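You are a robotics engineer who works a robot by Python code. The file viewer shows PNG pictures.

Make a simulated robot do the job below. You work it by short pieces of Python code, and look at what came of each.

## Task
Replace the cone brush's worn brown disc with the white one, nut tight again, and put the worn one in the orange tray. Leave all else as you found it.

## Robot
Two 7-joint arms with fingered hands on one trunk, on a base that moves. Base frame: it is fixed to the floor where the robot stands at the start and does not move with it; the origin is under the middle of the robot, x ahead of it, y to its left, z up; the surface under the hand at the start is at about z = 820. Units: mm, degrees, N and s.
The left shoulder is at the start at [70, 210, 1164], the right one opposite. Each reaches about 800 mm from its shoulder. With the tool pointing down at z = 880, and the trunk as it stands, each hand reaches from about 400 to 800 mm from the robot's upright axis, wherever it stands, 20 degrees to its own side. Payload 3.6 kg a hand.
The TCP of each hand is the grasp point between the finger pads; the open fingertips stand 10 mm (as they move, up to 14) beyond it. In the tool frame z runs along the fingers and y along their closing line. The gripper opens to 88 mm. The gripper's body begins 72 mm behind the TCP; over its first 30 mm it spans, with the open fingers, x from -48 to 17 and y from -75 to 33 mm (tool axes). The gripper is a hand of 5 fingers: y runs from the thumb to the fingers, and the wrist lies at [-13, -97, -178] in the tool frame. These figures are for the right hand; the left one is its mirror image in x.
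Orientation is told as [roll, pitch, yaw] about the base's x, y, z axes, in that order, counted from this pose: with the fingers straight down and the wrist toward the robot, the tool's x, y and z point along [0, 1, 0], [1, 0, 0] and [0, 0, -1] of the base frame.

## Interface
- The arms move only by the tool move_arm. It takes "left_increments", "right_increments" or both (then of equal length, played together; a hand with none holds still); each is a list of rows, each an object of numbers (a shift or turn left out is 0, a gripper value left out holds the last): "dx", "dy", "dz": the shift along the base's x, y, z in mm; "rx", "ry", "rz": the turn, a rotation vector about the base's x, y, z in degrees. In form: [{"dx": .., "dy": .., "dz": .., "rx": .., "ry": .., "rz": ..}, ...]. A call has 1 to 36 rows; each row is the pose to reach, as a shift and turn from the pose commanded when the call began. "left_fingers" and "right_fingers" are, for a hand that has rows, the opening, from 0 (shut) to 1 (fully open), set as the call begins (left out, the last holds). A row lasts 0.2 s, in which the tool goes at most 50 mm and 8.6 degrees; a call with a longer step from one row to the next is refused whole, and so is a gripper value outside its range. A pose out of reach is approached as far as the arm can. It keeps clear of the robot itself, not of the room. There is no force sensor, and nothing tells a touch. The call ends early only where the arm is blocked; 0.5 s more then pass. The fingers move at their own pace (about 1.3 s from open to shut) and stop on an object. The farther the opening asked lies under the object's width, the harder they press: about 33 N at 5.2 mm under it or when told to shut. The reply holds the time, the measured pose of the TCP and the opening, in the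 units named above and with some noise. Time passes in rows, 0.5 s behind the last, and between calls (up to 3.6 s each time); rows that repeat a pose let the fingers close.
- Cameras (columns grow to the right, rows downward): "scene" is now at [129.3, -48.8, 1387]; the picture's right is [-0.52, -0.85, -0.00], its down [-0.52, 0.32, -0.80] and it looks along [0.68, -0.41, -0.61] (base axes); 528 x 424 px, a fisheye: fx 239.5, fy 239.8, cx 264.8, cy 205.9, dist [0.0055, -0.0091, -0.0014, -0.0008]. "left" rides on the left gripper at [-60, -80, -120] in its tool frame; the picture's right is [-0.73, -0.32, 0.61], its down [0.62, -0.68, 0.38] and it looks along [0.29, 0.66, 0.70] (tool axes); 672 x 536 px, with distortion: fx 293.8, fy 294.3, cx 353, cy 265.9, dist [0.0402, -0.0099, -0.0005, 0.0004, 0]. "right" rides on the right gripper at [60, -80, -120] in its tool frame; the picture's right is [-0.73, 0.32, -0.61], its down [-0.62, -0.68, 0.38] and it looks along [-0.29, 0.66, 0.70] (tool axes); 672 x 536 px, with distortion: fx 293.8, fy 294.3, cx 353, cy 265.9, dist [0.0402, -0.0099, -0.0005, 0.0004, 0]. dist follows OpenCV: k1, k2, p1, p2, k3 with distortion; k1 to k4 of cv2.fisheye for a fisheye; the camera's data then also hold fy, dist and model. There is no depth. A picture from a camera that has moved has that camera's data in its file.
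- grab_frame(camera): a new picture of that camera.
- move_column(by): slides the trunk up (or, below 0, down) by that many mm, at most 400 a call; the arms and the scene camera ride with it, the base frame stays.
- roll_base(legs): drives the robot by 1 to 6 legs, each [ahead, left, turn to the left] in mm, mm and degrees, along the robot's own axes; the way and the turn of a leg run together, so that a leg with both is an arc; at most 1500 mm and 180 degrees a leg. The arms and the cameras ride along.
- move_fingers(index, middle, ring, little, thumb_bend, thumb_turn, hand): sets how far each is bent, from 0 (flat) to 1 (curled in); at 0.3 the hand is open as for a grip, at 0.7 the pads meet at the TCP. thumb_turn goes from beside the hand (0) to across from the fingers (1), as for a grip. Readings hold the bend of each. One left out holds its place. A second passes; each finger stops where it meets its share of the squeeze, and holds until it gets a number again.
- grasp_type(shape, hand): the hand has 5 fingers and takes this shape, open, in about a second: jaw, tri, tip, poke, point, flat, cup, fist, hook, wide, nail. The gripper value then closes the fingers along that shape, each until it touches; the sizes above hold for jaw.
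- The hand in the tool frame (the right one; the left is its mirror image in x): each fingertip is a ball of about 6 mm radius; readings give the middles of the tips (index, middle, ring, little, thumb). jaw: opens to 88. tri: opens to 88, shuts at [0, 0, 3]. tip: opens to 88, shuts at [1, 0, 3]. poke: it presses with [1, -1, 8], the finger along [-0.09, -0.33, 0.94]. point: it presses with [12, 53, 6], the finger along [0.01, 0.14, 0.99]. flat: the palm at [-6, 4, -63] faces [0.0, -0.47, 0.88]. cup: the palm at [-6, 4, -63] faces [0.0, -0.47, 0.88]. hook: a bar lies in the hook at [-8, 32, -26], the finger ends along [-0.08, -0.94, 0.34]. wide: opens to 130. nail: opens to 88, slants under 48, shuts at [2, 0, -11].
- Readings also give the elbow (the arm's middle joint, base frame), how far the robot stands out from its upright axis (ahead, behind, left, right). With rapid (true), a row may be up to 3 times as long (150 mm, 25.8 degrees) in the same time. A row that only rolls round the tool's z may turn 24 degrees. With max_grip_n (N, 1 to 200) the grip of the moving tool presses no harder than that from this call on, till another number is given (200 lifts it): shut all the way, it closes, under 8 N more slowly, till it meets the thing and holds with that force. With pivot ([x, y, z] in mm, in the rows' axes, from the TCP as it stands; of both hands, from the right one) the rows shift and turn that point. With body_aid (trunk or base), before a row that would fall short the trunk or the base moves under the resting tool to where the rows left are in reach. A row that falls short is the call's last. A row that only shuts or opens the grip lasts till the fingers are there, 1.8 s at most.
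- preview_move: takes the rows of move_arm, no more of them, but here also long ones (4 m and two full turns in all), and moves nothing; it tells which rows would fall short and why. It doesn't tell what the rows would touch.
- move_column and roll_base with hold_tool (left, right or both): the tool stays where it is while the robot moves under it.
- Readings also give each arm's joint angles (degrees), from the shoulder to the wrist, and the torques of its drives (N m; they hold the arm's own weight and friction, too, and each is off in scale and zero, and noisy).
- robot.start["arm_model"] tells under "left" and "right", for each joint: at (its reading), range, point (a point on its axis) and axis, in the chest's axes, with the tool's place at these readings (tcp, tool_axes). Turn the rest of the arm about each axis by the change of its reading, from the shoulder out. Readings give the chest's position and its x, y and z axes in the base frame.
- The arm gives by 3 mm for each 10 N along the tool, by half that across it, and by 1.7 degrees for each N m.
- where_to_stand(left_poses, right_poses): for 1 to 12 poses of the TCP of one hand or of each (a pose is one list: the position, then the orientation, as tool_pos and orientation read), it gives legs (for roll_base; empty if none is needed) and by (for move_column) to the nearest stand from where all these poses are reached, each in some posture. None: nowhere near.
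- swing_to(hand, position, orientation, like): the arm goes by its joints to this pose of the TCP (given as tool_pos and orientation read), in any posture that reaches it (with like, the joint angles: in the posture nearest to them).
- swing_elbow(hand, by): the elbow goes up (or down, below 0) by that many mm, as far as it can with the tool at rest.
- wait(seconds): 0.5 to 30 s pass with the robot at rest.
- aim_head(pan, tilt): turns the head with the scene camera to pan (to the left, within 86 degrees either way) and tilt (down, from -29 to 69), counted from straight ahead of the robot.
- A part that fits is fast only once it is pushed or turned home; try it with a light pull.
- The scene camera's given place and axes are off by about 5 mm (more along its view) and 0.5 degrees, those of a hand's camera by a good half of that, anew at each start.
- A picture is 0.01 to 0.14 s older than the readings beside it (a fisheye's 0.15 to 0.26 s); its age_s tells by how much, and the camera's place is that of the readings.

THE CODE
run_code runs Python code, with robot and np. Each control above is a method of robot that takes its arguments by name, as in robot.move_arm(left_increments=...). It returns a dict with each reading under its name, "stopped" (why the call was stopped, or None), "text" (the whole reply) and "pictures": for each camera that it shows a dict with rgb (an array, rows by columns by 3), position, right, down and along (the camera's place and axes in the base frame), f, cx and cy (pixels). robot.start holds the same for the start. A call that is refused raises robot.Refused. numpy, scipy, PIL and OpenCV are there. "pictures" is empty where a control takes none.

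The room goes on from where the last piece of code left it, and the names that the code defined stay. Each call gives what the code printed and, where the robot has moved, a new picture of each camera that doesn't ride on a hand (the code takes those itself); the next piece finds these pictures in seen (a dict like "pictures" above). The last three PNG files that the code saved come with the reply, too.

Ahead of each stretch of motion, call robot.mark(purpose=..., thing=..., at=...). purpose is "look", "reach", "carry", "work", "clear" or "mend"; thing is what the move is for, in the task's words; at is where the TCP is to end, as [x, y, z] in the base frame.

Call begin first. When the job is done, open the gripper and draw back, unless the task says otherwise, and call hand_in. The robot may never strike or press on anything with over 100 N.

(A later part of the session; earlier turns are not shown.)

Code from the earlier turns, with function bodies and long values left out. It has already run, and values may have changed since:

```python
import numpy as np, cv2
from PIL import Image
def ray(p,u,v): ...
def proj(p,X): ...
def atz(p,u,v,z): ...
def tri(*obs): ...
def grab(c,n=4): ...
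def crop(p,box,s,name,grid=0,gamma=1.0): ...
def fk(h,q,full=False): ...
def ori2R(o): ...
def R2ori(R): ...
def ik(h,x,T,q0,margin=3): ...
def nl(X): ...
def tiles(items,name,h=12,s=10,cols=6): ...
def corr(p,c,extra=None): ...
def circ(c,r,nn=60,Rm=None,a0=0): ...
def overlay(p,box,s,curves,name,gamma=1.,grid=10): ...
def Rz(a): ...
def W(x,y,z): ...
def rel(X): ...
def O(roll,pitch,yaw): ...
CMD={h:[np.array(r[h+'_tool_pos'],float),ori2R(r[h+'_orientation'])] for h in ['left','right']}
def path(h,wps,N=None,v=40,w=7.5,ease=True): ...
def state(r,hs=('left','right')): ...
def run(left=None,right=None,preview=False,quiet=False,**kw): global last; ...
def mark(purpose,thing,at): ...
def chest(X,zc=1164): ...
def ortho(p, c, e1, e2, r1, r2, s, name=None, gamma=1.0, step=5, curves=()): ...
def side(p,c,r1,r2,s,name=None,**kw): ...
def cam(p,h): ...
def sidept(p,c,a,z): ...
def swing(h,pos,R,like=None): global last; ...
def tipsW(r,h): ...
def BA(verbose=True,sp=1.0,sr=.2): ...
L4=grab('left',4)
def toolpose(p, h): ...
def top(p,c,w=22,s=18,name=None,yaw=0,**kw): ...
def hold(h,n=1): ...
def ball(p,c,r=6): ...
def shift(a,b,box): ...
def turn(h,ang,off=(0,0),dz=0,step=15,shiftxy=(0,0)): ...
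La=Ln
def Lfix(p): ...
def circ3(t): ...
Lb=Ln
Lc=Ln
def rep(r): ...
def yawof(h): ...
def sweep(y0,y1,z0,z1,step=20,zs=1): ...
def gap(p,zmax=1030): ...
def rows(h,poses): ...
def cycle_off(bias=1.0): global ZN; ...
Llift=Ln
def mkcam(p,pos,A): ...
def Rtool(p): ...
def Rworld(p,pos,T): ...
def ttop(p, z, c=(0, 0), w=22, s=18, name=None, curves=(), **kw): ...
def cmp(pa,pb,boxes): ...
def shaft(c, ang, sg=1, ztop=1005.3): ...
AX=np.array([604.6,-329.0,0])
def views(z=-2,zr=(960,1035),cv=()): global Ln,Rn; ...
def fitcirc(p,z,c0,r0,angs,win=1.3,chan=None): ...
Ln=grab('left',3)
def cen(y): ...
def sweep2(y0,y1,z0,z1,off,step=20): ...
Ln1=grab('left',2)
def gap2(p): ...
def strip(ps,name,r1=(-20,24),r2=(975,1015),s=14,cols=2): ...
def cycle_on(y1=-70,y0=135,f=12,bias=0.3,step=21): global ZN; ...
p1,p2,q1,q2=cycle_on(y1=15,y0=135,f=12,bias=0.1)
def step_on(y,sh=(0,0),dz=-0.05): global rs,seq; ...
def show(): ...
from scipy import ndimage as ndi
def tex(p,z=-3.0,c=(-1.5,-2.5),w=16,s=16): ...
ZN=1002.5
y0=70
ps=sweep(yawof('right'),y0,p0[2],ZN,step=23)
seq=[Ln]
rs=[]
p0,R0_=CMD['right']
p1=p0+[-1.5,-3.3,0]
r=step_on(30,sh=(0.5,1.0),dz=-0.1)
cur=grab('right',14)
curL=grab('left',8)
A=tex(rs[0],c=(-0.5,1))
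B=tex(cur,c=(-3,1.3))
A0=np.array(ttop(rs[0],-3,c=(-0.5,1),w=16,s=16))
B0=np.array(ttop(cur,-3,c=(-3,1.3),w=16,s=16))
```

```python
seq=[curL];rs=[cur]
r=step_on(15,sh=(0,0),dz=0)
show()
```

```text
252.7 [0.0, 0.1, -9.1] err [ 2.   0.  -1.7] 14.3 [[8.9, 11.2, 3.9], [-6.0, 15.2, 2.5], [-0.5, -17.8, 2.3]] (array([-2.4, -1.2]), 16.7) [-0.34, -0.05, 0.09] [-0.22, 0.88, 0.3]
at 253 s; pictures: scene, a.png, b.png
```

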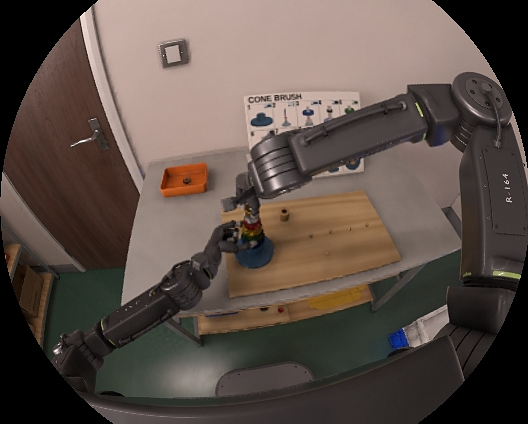

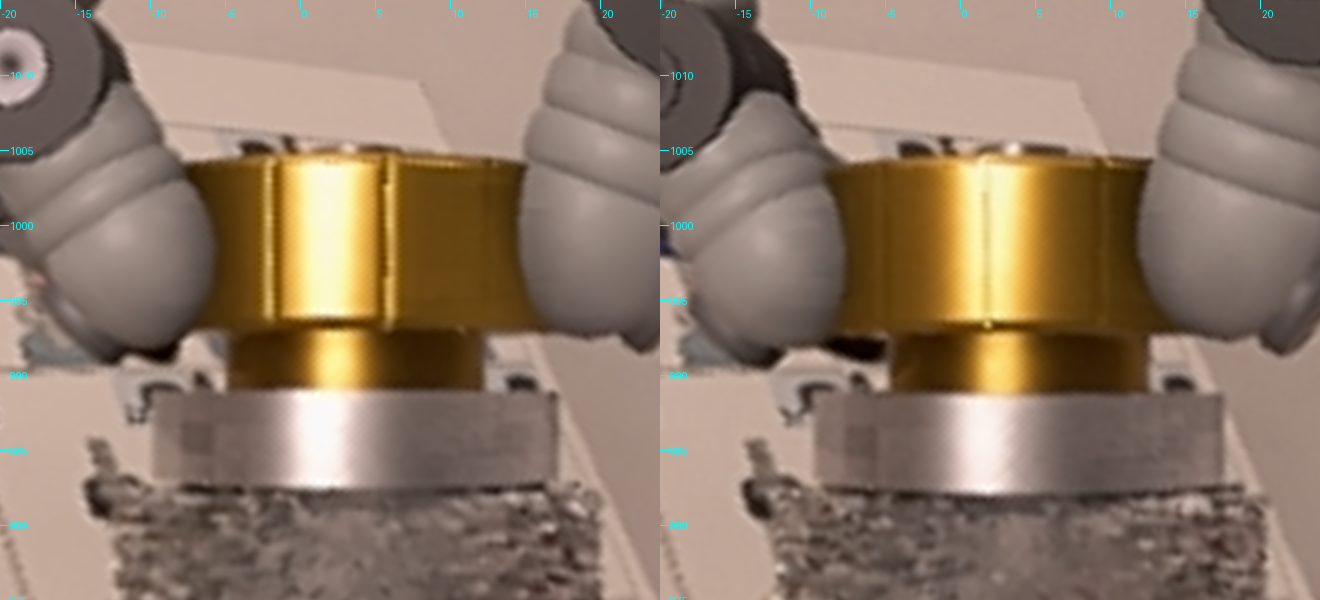

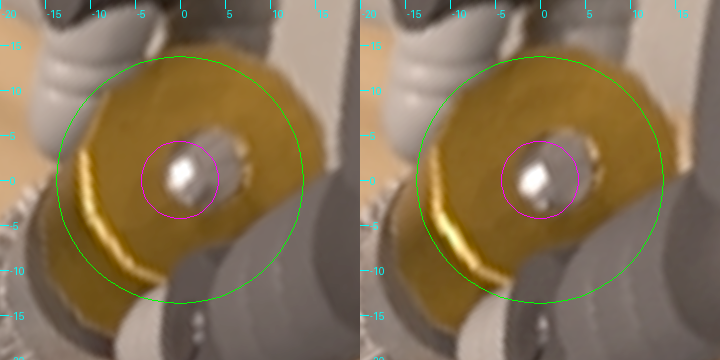

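```python
names=[]
for k,v in list(globals().items()):
    if isinstance(v,dict) and 'rgb' in v and 'position' in v:
        names.append((k,v['rgb'].shape[1],np.round(v['position']).tolist()))
    elif isinstance(v,list) and len(v) and isinstance(v[0],dict) and 'rgb' in v[0]:
        names.append((k,'list',len(v),np.round(v[0]['position']).tolist()))
for n in names: print(n)
```

```text
('p', 672, [617.0, -359.0, 1307.0])
('S0', 528, [129.0, -49.0, 1387.0])
('R0', 672, [276.0, -385.0, 1319.0])
('L0', 672, [494.0, -62.0, 1308.0])
('q', 672, [889.0, -291.0, 1032.0])
('S1', 528, [306.0, -168.0, 1371.0])
('R1', 672, [282.0, -562.0, 1318.0])
('L1', 672, [617.0, -359.0, 1307.0])
('q0', 672, [558.0, -202.0, 994.0])
('L2', 672, [579.0, -129.0, 998.0])
('R2', 672, [636.0, -234.0, 1168.0])
('L3', 672, [578.0, -128.0, 997.0])
('R3', 672, [637.0, -236.0, 1127.0])
('L4', 672, [560.0, -202.0, 997.0])
('Rn', 672, [506.0, -343.0, 1120.0])
('Ln', 672, [557.0, -200.0, 996.0])
('La', 672, [560.0, -204.0, 997.0])
('Ra', 672, [636.0, -234.0, 1122.0])
('LREF', 672, [555.0, -200.0, 992.0])
('Lb', 672, [562.0, -203.0, 997.0])
('Rb', 672, [561.0, -421.0, 1124.0])
('Lc', 672, [560.0, -203.0, 998.0])
('Rc', 672, [636.0, -235.0, 1123.0])
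('seq', 'list', 2, [558.0, -200.0, 994.0])
('p2', 672, [558.0, -199.0, 996.0])
('Rlift', 672, [580.0, -427.0, 1148.0])
('Llift', 672, [560.0, -202.0, 997.0])
('R4', 672, [431.0, -350.0, 966.0])
('R5', 672, [429.0, -350.0, 994.0])
('RT0', 672, [61.0, -80.0, -120.0])
('Rw0', 672, [515.0, -294.0, 1109.0])
('Rw1', 672, [516.0, -292.0, 1109.0])
('Lw1', 672, [559.0, -203.0, 997.0])
('Rw2', 672, [517.0, -293.0, 1116.0])
('Lw2', 672, [559.0, -202.0, 998.0])
('qr', 672, [515.0, -291.0, 1119.0])
('q2', 672, [536.0, -256.0, 1120.0])
('R6', 672, [557.0, -428.0, 990.0])
('L6', 672, [566.0, -248.0, 1144.0])
('q6', 672, [555.0, -426.0, 993.0])
('qq', 672, [566.0, -246.0, 1142.0])
('R7', 672, [558.0, -426.0, 1020.0])
('L7', 672, [546.0, -277.0, 1111.0])
('L8', 672, [543.0, -278.0, 1129.0])
('S2', 528, [308.0, -167.0, 1375.0])
('R9', 672, [355.0, -518.0, 1042.0])
('L9', 672, [891.0, -293.0, 1034.0])
('R10', 672, [356.0, -520.0, 984.0])
('R11', 672, [354.0, -520.0, 964.0])
('L11', 672, [901.0, -296.0, 969.0])
('R12', 672, [356.0, -519.0, 1002.0])
('L12', 672, [901.0, -296.0, 1015.0])
('R13', 672, [520.0, -276.0, 1153.0])
('L13', 672, [573.0, -154.0, 1005.0])
('Lopen', 672, [555.0, -202.0, 996.0])
('R14', 672, [522.0, -281.0, 1139.0])
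('L14', 672, [555.0, -202.0, 996.0])
('L15', 672, [555.0, -202.0, 997.0])
('R16', 672, [521.0, -279.0, 1138.0])
('L16', 672, [556.0, -200.0, 995.0])
('Rd', 672, [518.0, -280.0, 1116.0])
('Ld_', 672, [556.0, -201.0, 996.0])
('R17', 672, [555.0, -426.0, 1002.0])
('Ra_', 672, [555.0, -428.0, 990.0])
('R18', 672, [556.0, -428.0, 1011.0])
('Lx', 672, [556.0, -201.0, 995.0])
('Sx', 528, [308.0, -167.0, 1376.0])
('R19', 672, [556.0, -428.0, 1011.0])
('R20', 672, [556.0, -428.0, 1001.0])
('R21', 672, [557.0, -427.0, 997.0])
('Rb_', 672, [557.0, -427.0, 988.0])
('R22', 672, [557.0, -426.0, 997.0])
('Rh', 672, [518.0, -291.0, 1139.0])
('Lh_', 672, [556.0, -201.0, 995.0])
('R23', 672, [430.0, -349.0, 976.0])
('Rc_', 672, [432.0, -349.0, 966.0])
('Ln1', 672, [557.0, -199.0, 994.0])
('Rn1', 672, [668.0, -251.0, 1125.0])
('rs', 'list', 2, [520.0, -278.0, 1119.0])
('q1', 672, [576.0, -425.0, 1122.0])
('cur', 672, [520.0, -278.0, 1119.0])
('curL', 672, [558.0, -200.0, 994.0])
at 253 s; pictures: none, as the robot has not moved
```

```python
now=grab('left',10)
ps=[L4,La,Lb,Lc,Ln,now]
ims=[side(Lfix(p),AX,(-20,26),(960,1012),11,gamma=.9) for p in ps]
w,h=ims[0].size;o=Image.new('RGB',(w*3,h*2))
for i,im in enumerate(ims): o.paste(im,((i%3)*w,(i//3)*h))
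o.save('a.png')
```

```text
at 253 s; pictures: a.png
```

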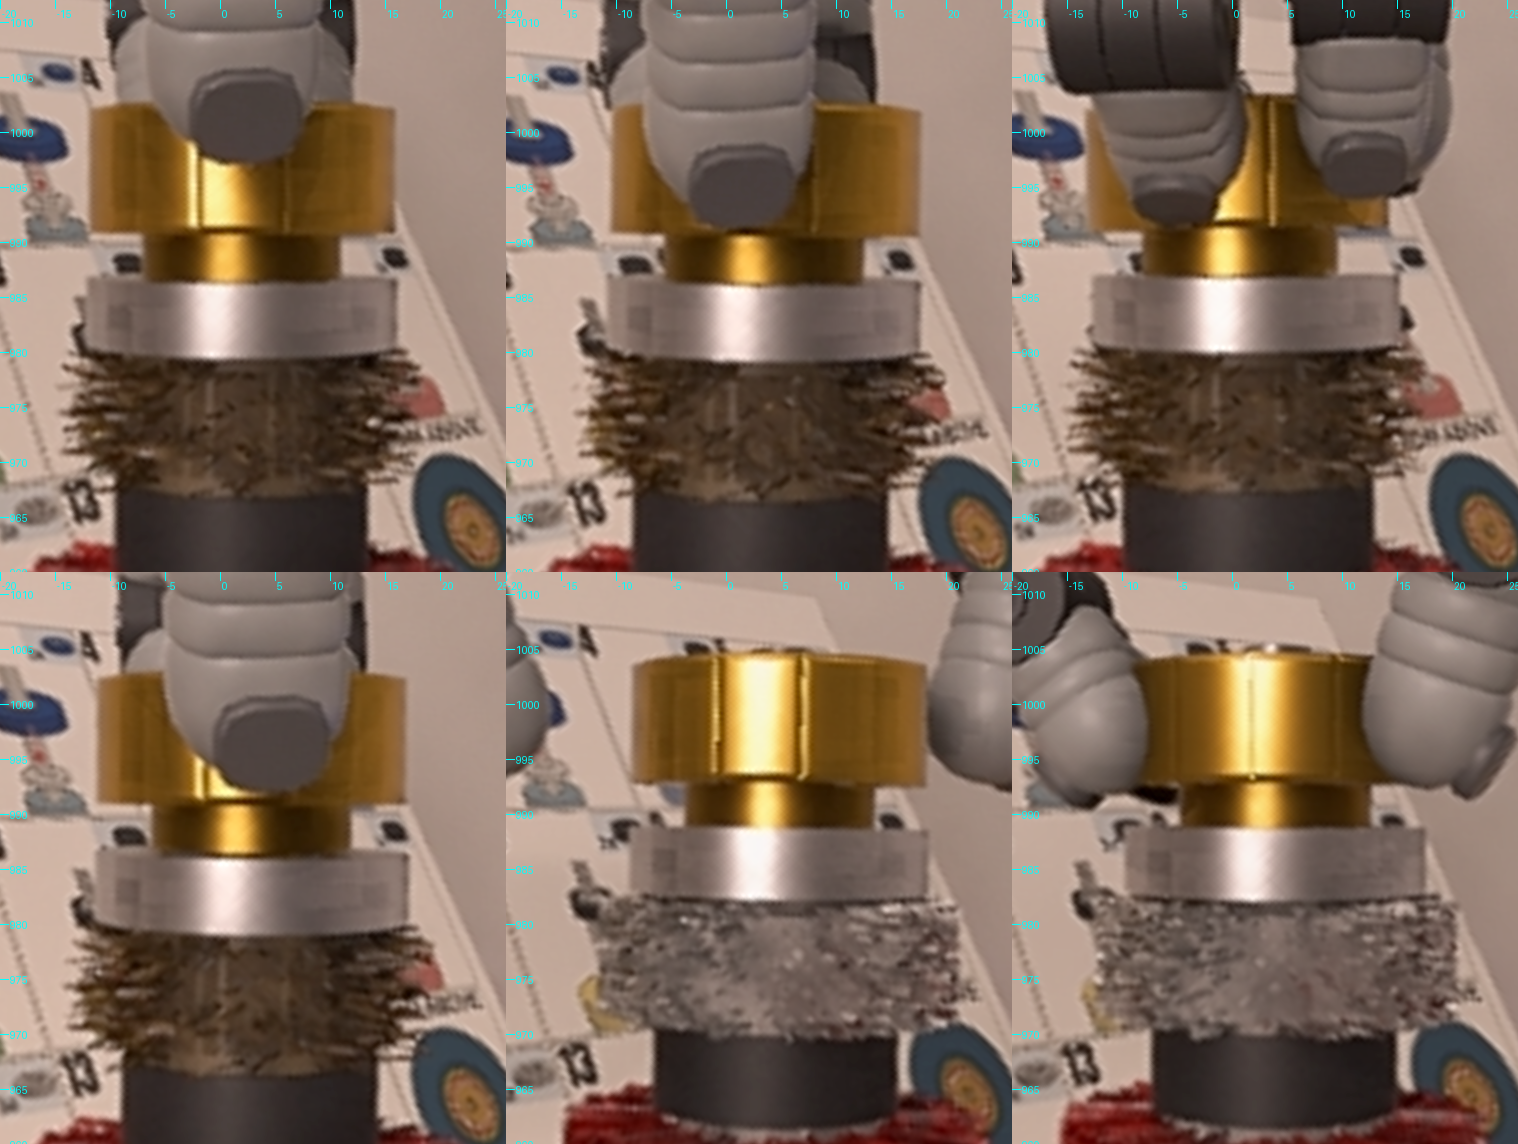

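```python
def prof(p,s=20):
    im=np.array(side(Lfix(p),AX,(-20,26),(960,1012),s,gamma=1)).astype(float)
    return im
def edge(v,i0,i1,sign,sig=3):
    g=ndi.gaussian_filter1d(v,sig,order=1)*sign
    k=i0+np.argmax(g[i0:i1]);a,b,c=g[k-1],g[k],g[k+1]
    return k+0.5*(a-c)/(a-2*b+c)
def meas(p,c0,zB,s=20):
    im=prof(p,s);Z=lambda i:1012-(i+.5)/s;I=lambda z:int((1012-z)*s);J=lambda a:int((a+20)*s);Aa=lambda j:(j+.5)/s-20
    gold=(im[...,0]-im[...,2])/(im[...,0]+im[...,2]+1);lum=im.mean(2)
    row=gold[I(zB-1.2):I(zB-3.2)].mean(0)
    l=Aa(edge(row,J(c0-11),J(c0-6),1));rr=Aa(edge(row,J(c0+6),J(c0+11),-1));c=(l+rr)/2;wc=rr-l
    col=lambda M,a0,a1:M[:,J(c+a0):J(c+a1)].mean(1)
    cb=Z(edge(col(gold,-4,4),I(zB-2),I(zB-7),-1))
    wb=Z(edge(col(lum,-4,2),I(zB-8),I(zB-14),-1))
    hb=[Z(edge(col(gold,*a),I(zB+2),I(zB-2.5),-1)) for a in ((-12.5,-10),(10,12.5))]
    ht=[Z(edge(col(gold,*a),I(zB+14),I(zB+9),1)) for a in ((-12.5,-10),(10,12.5))]
    wb2=[Z(edge(col(lum,*a),I(zB-8.5),I(zB-12.5),-1)) for a in ((-11,-8),(8,11))]
    k=17.2/wc
    print('c %.2f wc %.2f cb %.2f wb %.2f | cb-wb %.2f  hb-wb2 %s  ht-hb %s hb-cb %s  wb2-wb %.2f'%(c,wc,cb,wb,(cb-wb)*k,((np.array(hb)-wb2)*k).round(2),((np.array(ht)-hb)*k).round(2),((np.array(hb)-cb)*k).round(2),np.mean(wb2)-wb))
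for n,p,c0,zB in [('L4',L4,2,991),('La',La,3.5,991),('Lb',Lb,0.5,991.3),('Lc',Lc,3,991.3),('Ln',Ln,4.8,992.8),('curL',curL,3.6,992.8),('now',now,3.8,992.8)]:
    print(n,end=' ');meas(p,c0,zB)
ims=[side(Lfix(p),AX,(-18,22),(978,1008),16,gamma=.9) for p in [Ln1,p1 if isinstance(p1,dict) else Ln1,p2,Llift]]
w,h=ims[0].size;o=Image.new('RGB',(w*2,h*2))
for i,im in enumerate(ims): o.paste(im,((i%2)*w,(i//2)*h))
o.save('a.png')
```

```text
L4 c 2.04 wc 17.43 cb 986.39 wb 979.40 | cb-wb 6.89  hb-wb2 [11.08 10.97]  ht-hb [11.25 11.41] hb-cb [4.49 4.35]  wb2-wb 0.29
La c 3.66 wc 17.40 cb 986.13 wb 979.14 | cb-wb 6.90  hb-wb2 [11.26 11.13]  ht-hb [11.37 11.53] hb-cb [4.7  4.42]  wb2-wb 0.27
Lb c 0.77 wc 17.23 cb 986.84 wb 979.96 | cb-wb 6.86  hb-wb2 [10.84 11.15]  ht-hb [13.08 10.1 ] hb-cb [4.26 4.49]  wb2-wb 0.24
Lc c 2.89 wc 17.67 cb 986.05 wb 978.98 | cb-wb 6.88  hb-wb2 [11.34 11.45]  ht-hb [11.24 11.26] hb-cb [4.85 4.79]  wb2-wb 0.31
Ln c 4.92 wc 16.78 cb 988.89 wb 982.17 | cb-wb 6.89  hb-wb2 [10.65 11.84]  ht-hb [11.39 11.52] hb-cb [4.07 3.8 ]  wb2-wb -0.41
curL c 3.72 wc 16.70 cb 989.16 wb 982.46 | cb-wb 6.90  hb-wb2 [10.76 10.6 ]  ht-hb [11.21 11.41] hb-cb [4.05 3.91]  wb2-wb 0.20
now c 3.98 wc 16.86 cb 988.88 wb 982.08 | cb-wb 6.94  hb-wb2 [ 8.87 10.58]  ht-hb [13.09 12.29] hb-cb [2.3  3.96]  wb2-wb 0.34
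at 253 s; pictures: a.png
```

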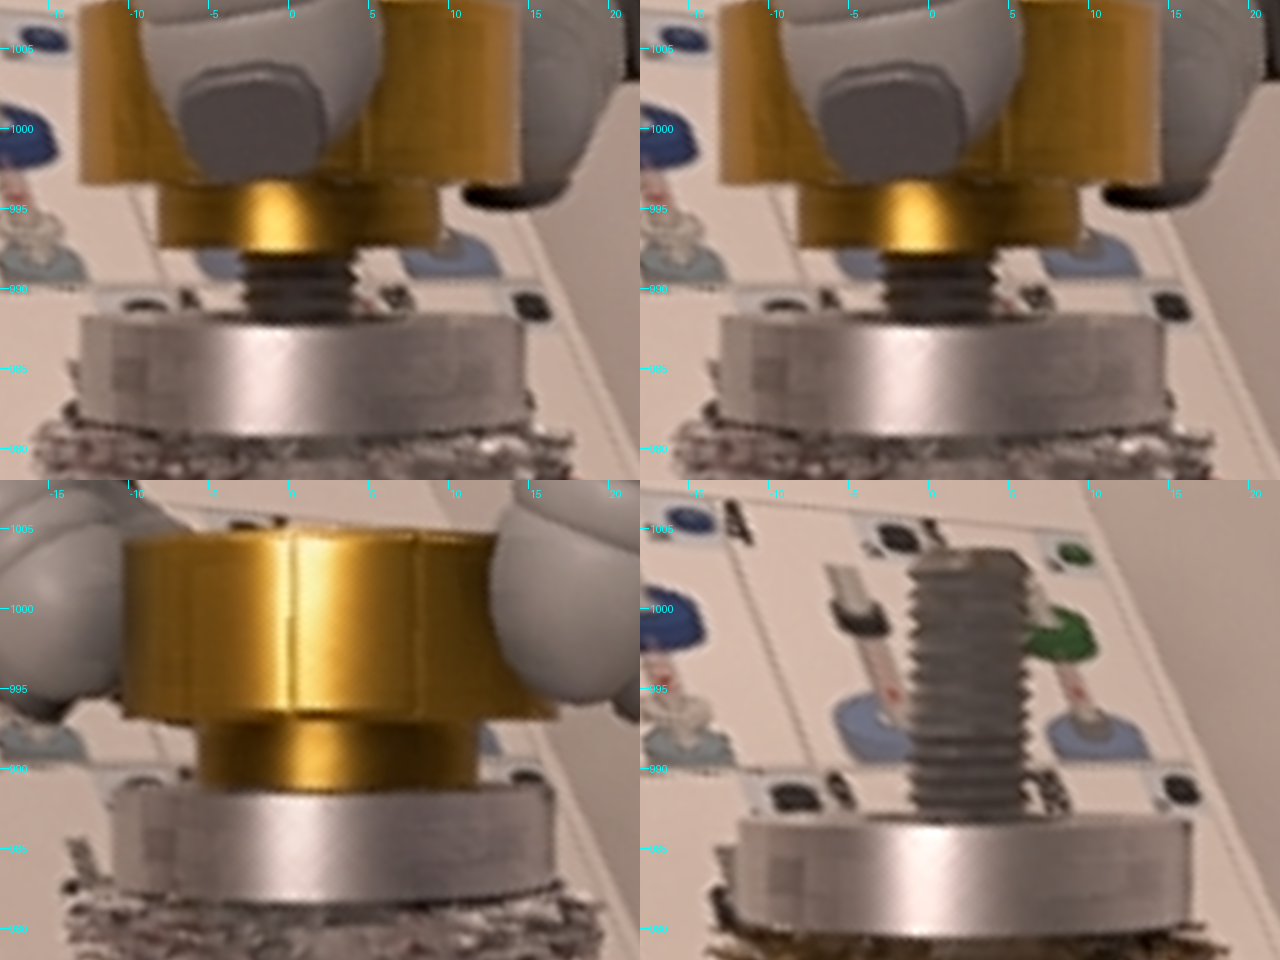

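```python
def enh(p,box,sc=5,g=14):
    im=Image.fromarray(p['rgb']).crop(box);im=np.array(im.resize((im.width*sc,im.height*sc),Image.BICUBIC)).astype(float)
    l=np.log(im.mean(2)+5);hp=ndi.gaussian_filter(l,4)-ndi.gaussian_filter(l,30)
    return np.clip(128+hp*g*150,0,255).astype(np.uint8),im.astype(np.uint8)
box=(205,355,375,505)
E=[enh(p,box,3) for p in (Ln,curL,now)]
Image.fromarray(np.vstack([np.hstack([e[0] for e in E])[...,None].repeat(3,2),np.hstack([np.clip(e[1]*2.2,0,255).astype(np.uint8) for e in E])])).save('t.png')
box=(320,170,540,400)
E=[enh(p,box,3) for p in (Ln,now)]
Image.fromarray(np.hstack([np.clip(e[1]*1.5,0,255).astype(np.uint8) for e in E])).save('u.png')
```

```text
at 253 s; pictures: t.png, u.png
```

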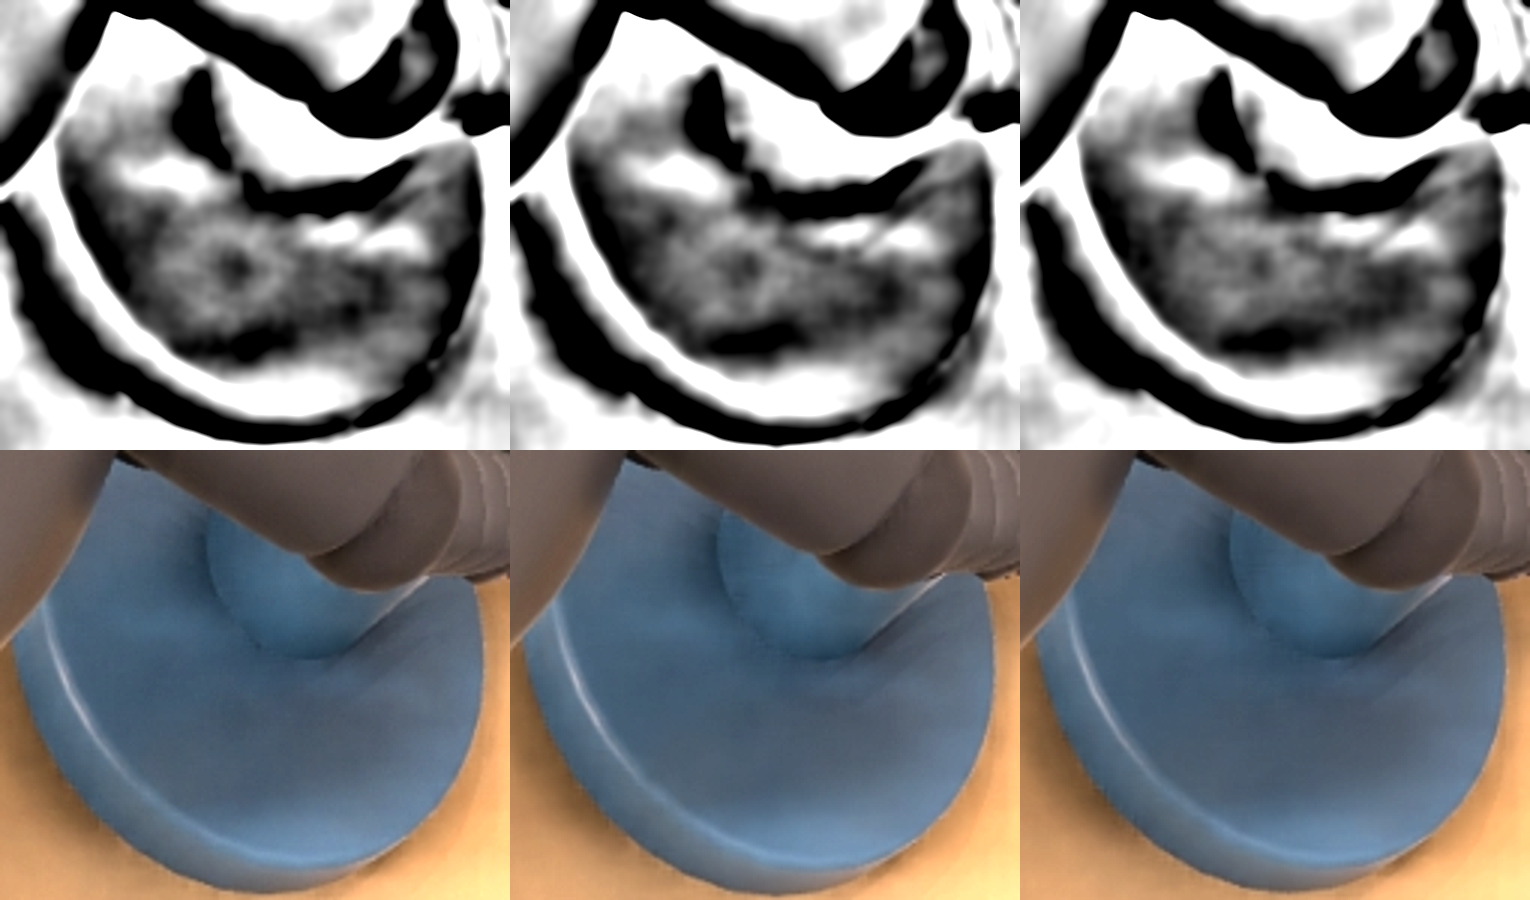

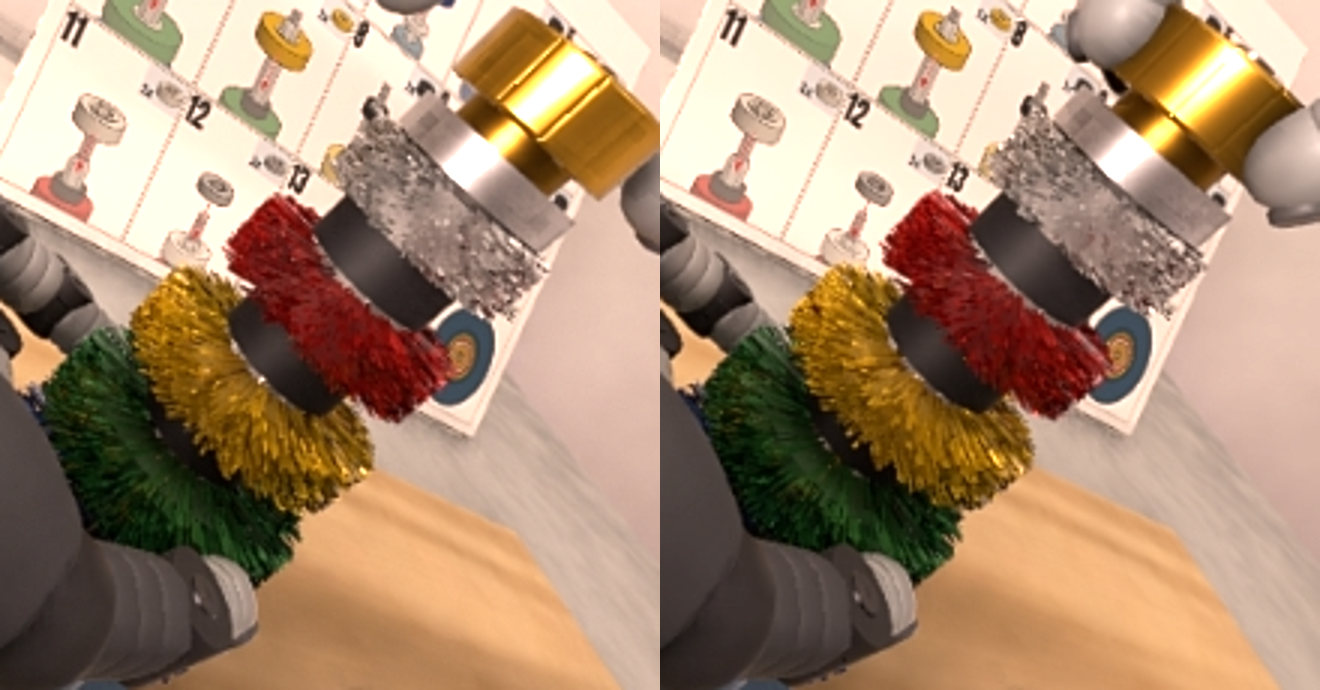

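```python
seq=[now];rs=[grab('right',3)]
r=step_on(-30,sh=(1.0,0.5),dz=-0.1)
print(r['right_joint torques'],r['left_joint torques'])
show()
n2=grab('left',8);meas(n2,4.5,992.6)
```

```text
254.4 [-0.2, 0.1, -54.0] err [-0.7  1.4 -2.7] 14.3 [[8.9, 9.7, 2.6], [-6.0, 15.2, 2.5], [-0.9, -17.9, 2.2]] (array([-3.7, -1.4]), 16.7) [-0.08, -0.37, 0.15] [-0.28, 0.3, 0.26]
[11.99, 0.79, 4.2, -2.45, -0.08, -0.37, 0.15] [6.47, 2.33, 2.76, 4.53, -0.28, 0.3, 0.26]
c 4.89 wc 17.23 cb 987.75 wb 980.98 | cb-wb 6.76  hb-wb2 [10.5 10.7]  ht-hb [11.45 11.17] hb-cb [4.11 4.2 ]  wb2-wb 0.32
at 254 s; pictures: scene, a.png, b.png
```

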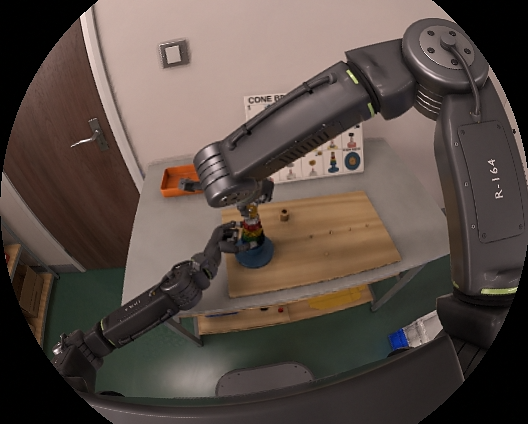

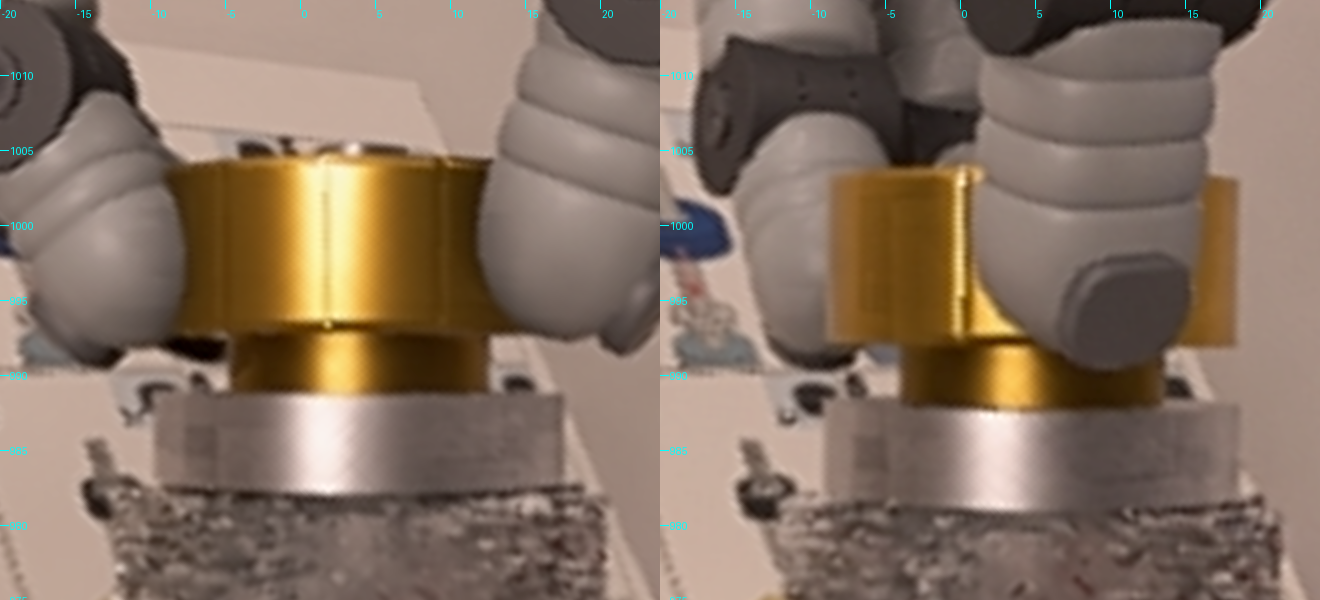

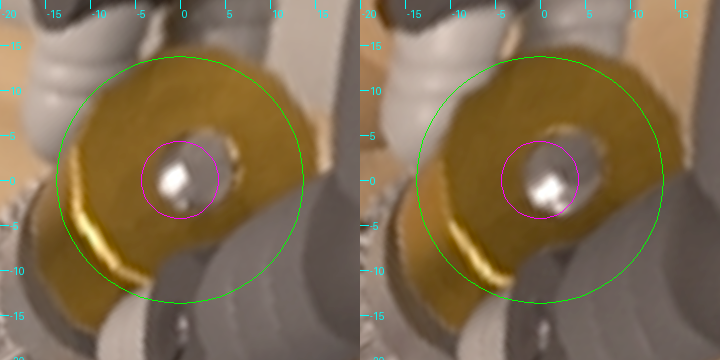

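```python
seq=[n2];rs=[grab('right',3)]
r=step_on(-70,sh=(1.0,-0.5),dz=-0.1)
print(r['right_joint torques'],r['left_joint torques'])
show()
n3=grab('left',8);meas(n3,3.5,992.6)
```

```text
256.0 [0.1, -0.2, -94.5] err [2.5 2.1 2. ] 10.8 [[8.0, 8.4, 3.8], [-7.4, 20.0, 5.0], [-0.8, -15.3, 3.2]] (array([-9.4,  1.4]), 18.7) [1.6, -0.28, -0.19] [-0.33, 0.41, 0.39]
[9.03, 1.67, 2.88, 0.4, 1.6, -0.28, -0.19] [6.79, 1.43, 3.66, 4.65, -0.33, 0.41, 0.39]
c 5.99 wc 16.41 cb 988.07 wb 981.27 | cb-wb 7.12  hb-wb2 [11.44 11.33]  ht-hb [11.87 11.98] hb-cb [4.85 4.38]  wb2-wb 0.34
at 256 s; pictures: scene, a.png, b.png
```

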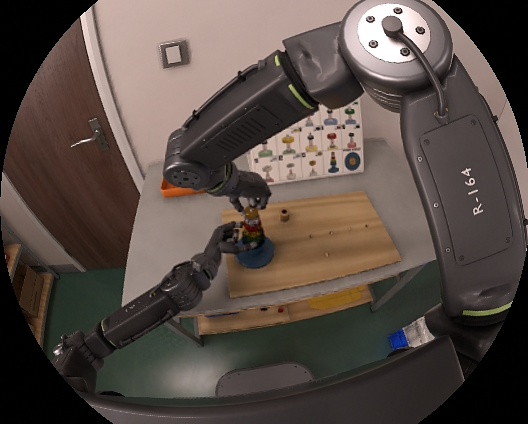

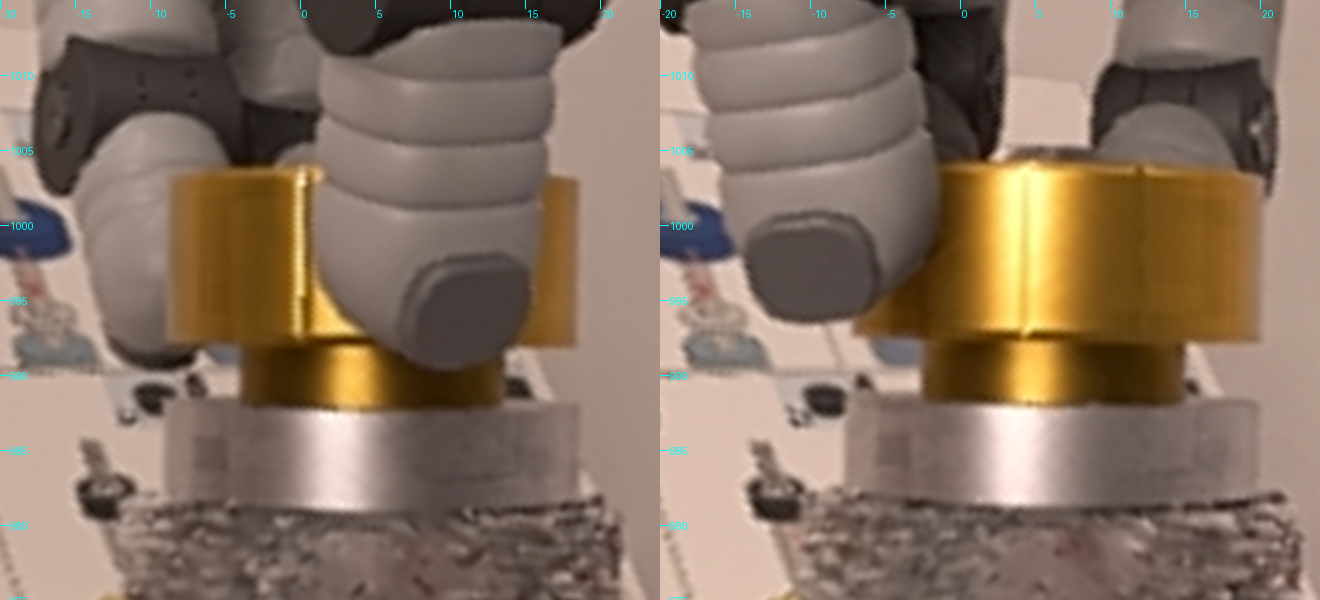

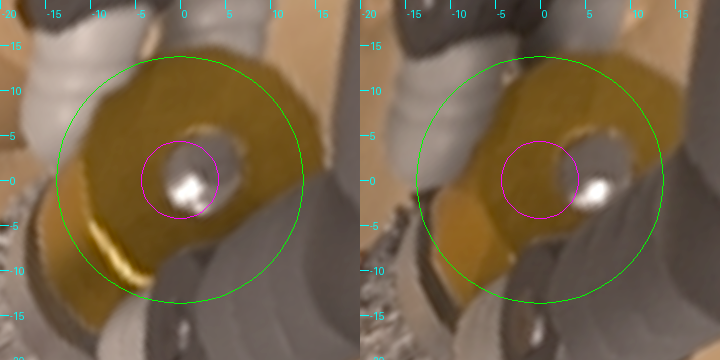

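```python
y0=70;ZN=1002.8
off=np.array([-1.5,-3.3,0])
mark('reach','nut (grip anew for the next stroke)',cen(y0)+off+[0,0,ZN])
p0,R0_=CMD['right'];ps=sweep(yawof('right'),y0,p0[2],ZN,step=23)
ps=[(p+off*(i+1)/len(ps),R) for i,(p,R) in enumerate(ps)]
r=run(None,hold('right')+ps,right_fingers=0.46,quiet=True);rep(r)
print(r['left_tool_pos'],r['left_orientation'],r['left_opening'],r['left_fingertips'])
views(-3.0)
n4=grab('left',10);meas(n4,4.5,992.8)
```

```text
Traceback (most recent call last):
  File "code101", line 6, in <module>
    r=run(None,hold('right')+ps,right_fingers=0.46,quiet=True);rep(r)
  File "code11", line 49, in run
    r=robot.move_arm(**a,**kw);last=r
Refused: row 2 steps farther than a row can; nothing moved
at 256 s; pictures: scene
```

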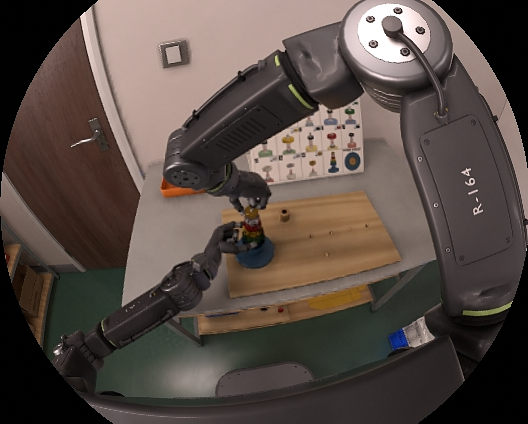

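```python
def rewind(y0,off,z,fing=0.46):
    mark('reach','nut (grip anew for the next stroke)',cen(y0)+off+[0,0,z])
    p0,R0_=CMD['right'];ya=yawof('right');ps=sweep(ya,y0,p0[2],z,step=22)
    o0=p0-cen(ya);o0[2]=0
    ps=[(p+o0+(off-o0)*(i+1)/len(ps),R) for i,(p,R) in enumerate(ps)]
    r=run(None,hold('right')+ps,right_fingers=fing,quiet=True);rep(r);return r
r=rewind(70,np.array([-1.5,-3.3,0]),1003.0)
print(r['left_tool_pos'],r['left_orientation'],r['left_opening'],r['left_fingertips'])
views(-3.0)
n4=grab('left',10);meas(n4,4.5,992.8)
```

```text
259.1 [0.0, 0.0, 45.7] err [ 2.5  1.1 -1.8] 40.0 [[7.1, 26.2, 3.1], [-6.8, 25.6, 4.0], [0.1, -26.9, 3.1]] (array([ 1.3, -0. ]), 26.9) [0.18, 0.3, 0.07] [-0.14, 1.36, 0.31]
[607.0, -323.7, 914.8] [-79.8, -0.2, -14.3] 36.9 [[-0.1, 26.0, 2.7], [6.9, -2.4, -49.1], [20.7, -3.7, -55.1], [32.2, -5.4, -58.8], [-1.0, -27.8, 3.0]]
c 5.24 wc 16.53 cb 988.65 wb 982.00 | cb-wb 6.92  hb-wb2 [10.63 11.87]  ht-hb [11.28 11.52] hb-cb [4.03 3.82]  wb2-wb -0.39
at 259 s; pictures: scene, v.png
```

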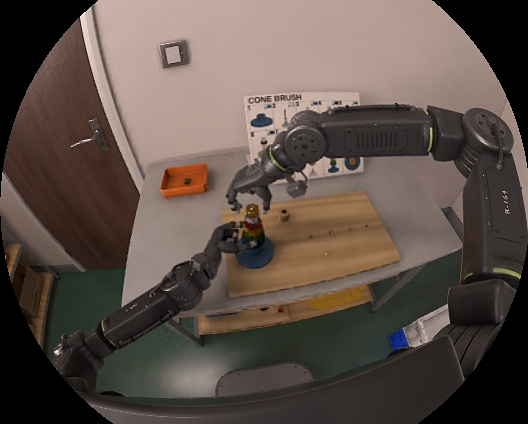

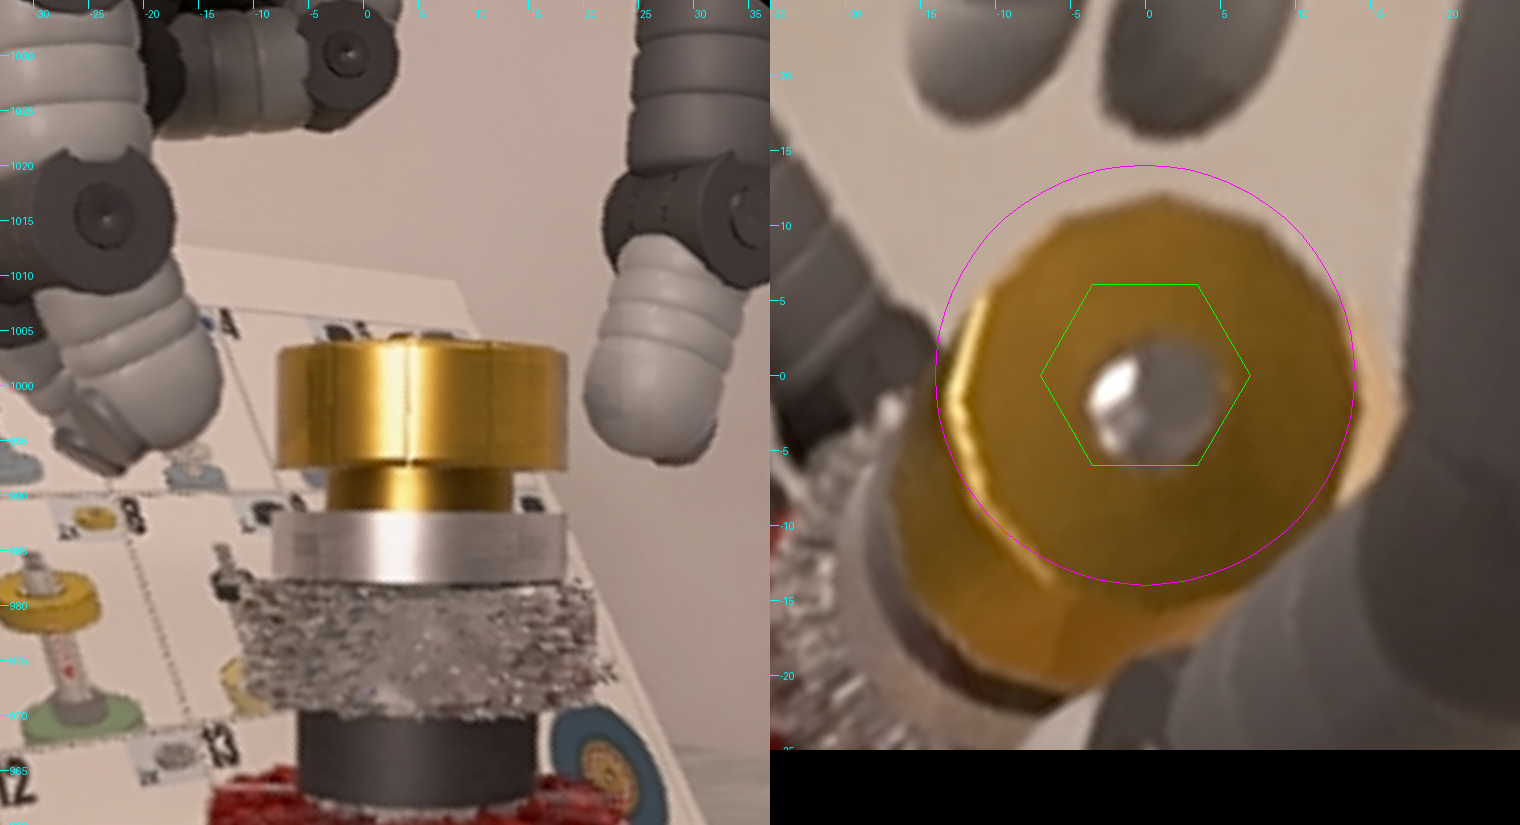

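```python
def meas2(p,c,dz,s=20):
    im=np.array(side(Lfix(p),AX,(-20,26),(940,1012),s,gamma=1)).astype(float)
    Z=lambda i:1012-(i+.5)/s;I=lambda z:int((1012-z-dz)*s);J=lambda a:int((a+20)*s);Aa=lambda j:(j+.5)/s-20
    gold=(im[...,0]-im[...,2])/(im[...,0]+im[...,2]+1);lum=im.mean(2)
    col=lambda M,a0,a1:M[:,J(c+a0):J(c+a1)].mean(1)
    row=lum[I(968.5):I(966.5)].mean(0)
    l=Aa(edge(row,J(c-13),J(c-8),-1));rr=Aa(edge(row,J(c+8),J(c+13),1))
    st=Z(edge(col(lum,0.5,2.5),I(1007),I(1004.2),-1,2))
    ht=Z(edge(col(gold,0.5,3.5),I(1006),I(1002),1))
    cb=Z(edge(col(gold,-4,4),I(991),I(986),-1))
    wb=Z(edge(col(lum,-4,2),I(985),I(979),-1))
    sb=Z(edge(col(lum,-3,3),I(963.5),I(959.5),1))
    return np.array([st,ht,cb,wb,sb,rr-l])
for n,p,c,dz in [('p2',p2,3.2,-0.3),('curL',curL,3.7,0.4),('now',now,4,0.2),('n3',n3,6.2,-0.6),('n4',n4,5.2,0)]:
    m=meas2(p,c,dz);k=26.8/(m[2]-m[4])
    print(n,m.round(2),'st-ht %.2f ht-cb %.2f ht-wb %.2f st-cb %.2f cb-sb %.2f st-sb %.2f'%(m[0]-m[1],m[1]-m[2],m[1]-m[3],m[0]-m[2],m[2]-m[4],m[0]-m[4]))
ims=[side(Lfix(p),AX,(-12,22),(980,1010),18,gamma=.9) for p in [p2,curL,now,n4]]
w,h=ims[0].size;o=Image.new('RGB',(w*2,h*2))
for i,im in enumerate(ims): o.paste(im,((i%2)*w,(i//2)*h))
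o.save('a.png')
```

```text
p2 [1005.03 1004.89  988.44  981.64  960.54   22.57] st-ht 0.14 ht-cb 16.46 ht-wb 23.25 st-cb 16.59 cb-sb 27.90 st-sb 44.49
curL [1005.33 1005.15  989.16  982.46  961.76   22.18] st-ht 0.18 ht-cb 15.99 ht-wb 22.69 st-cb 16.17 cb-sb 27.40 st-sb 43.56
now [1005.34 1005.09  988.88  982.08  961.29   22.38] st-ht 0.25 ht-cb 16.21 ht-wb 23.01 st-cb 16.46 cb-sb 27.59 st-sb 44.05
n3 [1005.2  1004.5   988.07  981.27  960.41   22.46] st-ht 0.70 ht-cb 16.43 ht-wb 23.23 st-cb 17.13 cb-sb 27.67 st-sb 44.80
n4 [1004.81 1004.5   988.65  982.    961.43   21.99] st-ht 0.31 ht-cb 15.85 ht-wb 22.50 st-cb 16.16 cb-sb 27.22 st-sb 43.38
at 259 s; pictures: a.png
```

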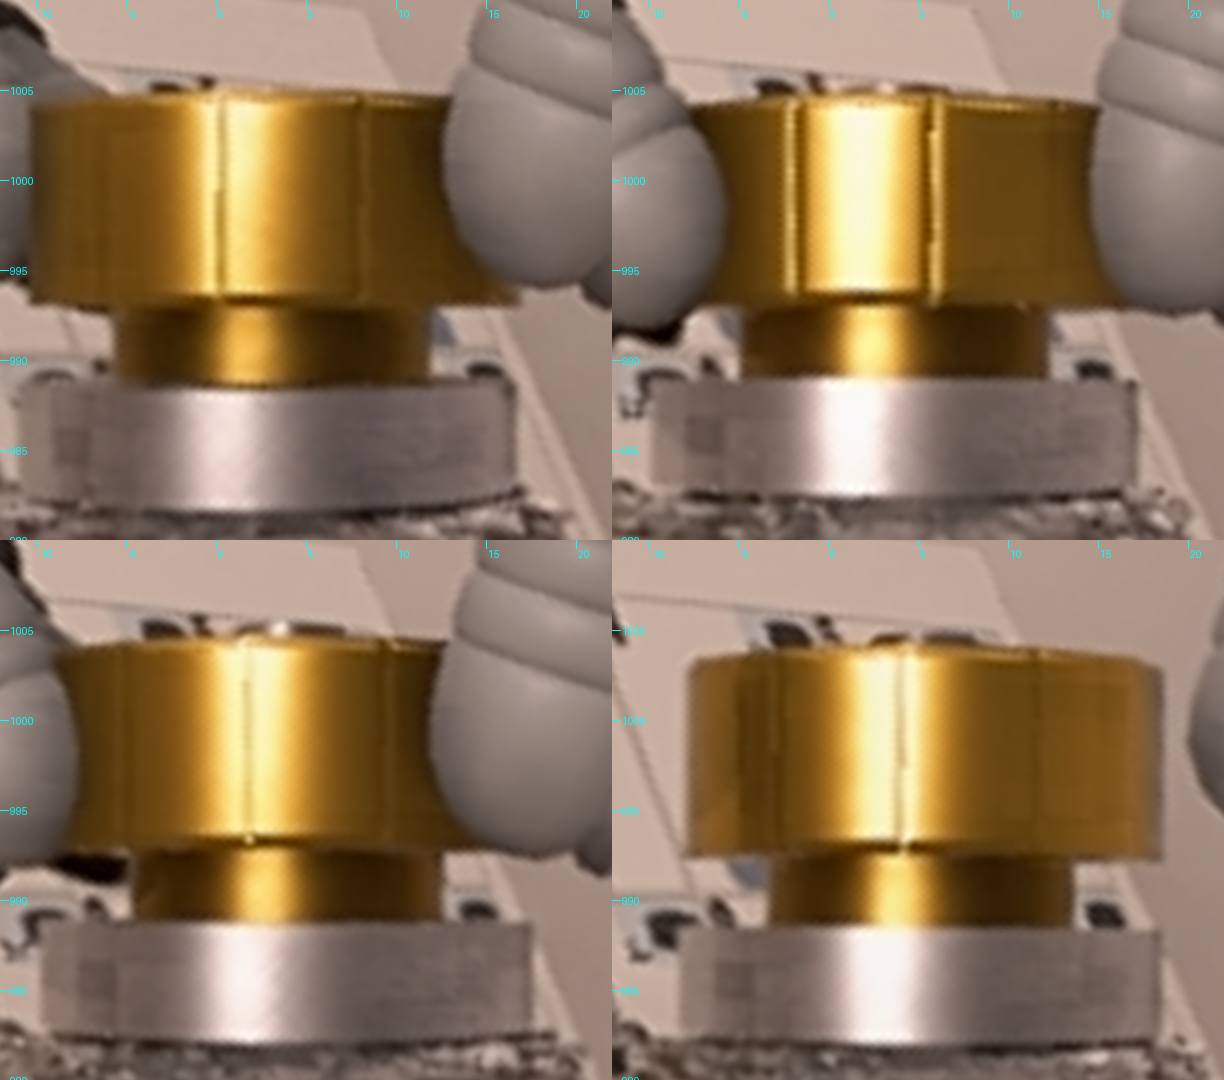

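```python
ims=[side(Lfix(p),AX,(-16,24),(905,1012),9,gamma=.7) for p in [L4,Llift,p2,n3,n4]]
w,h=ims[0].size;o=Image.new('RGB',(w*5,h))
for i,im in enumerate(ims): o.paste(im,(i*w,0))
o.save('a.png')
```

```text
at 259 s; pictures: a.png
```

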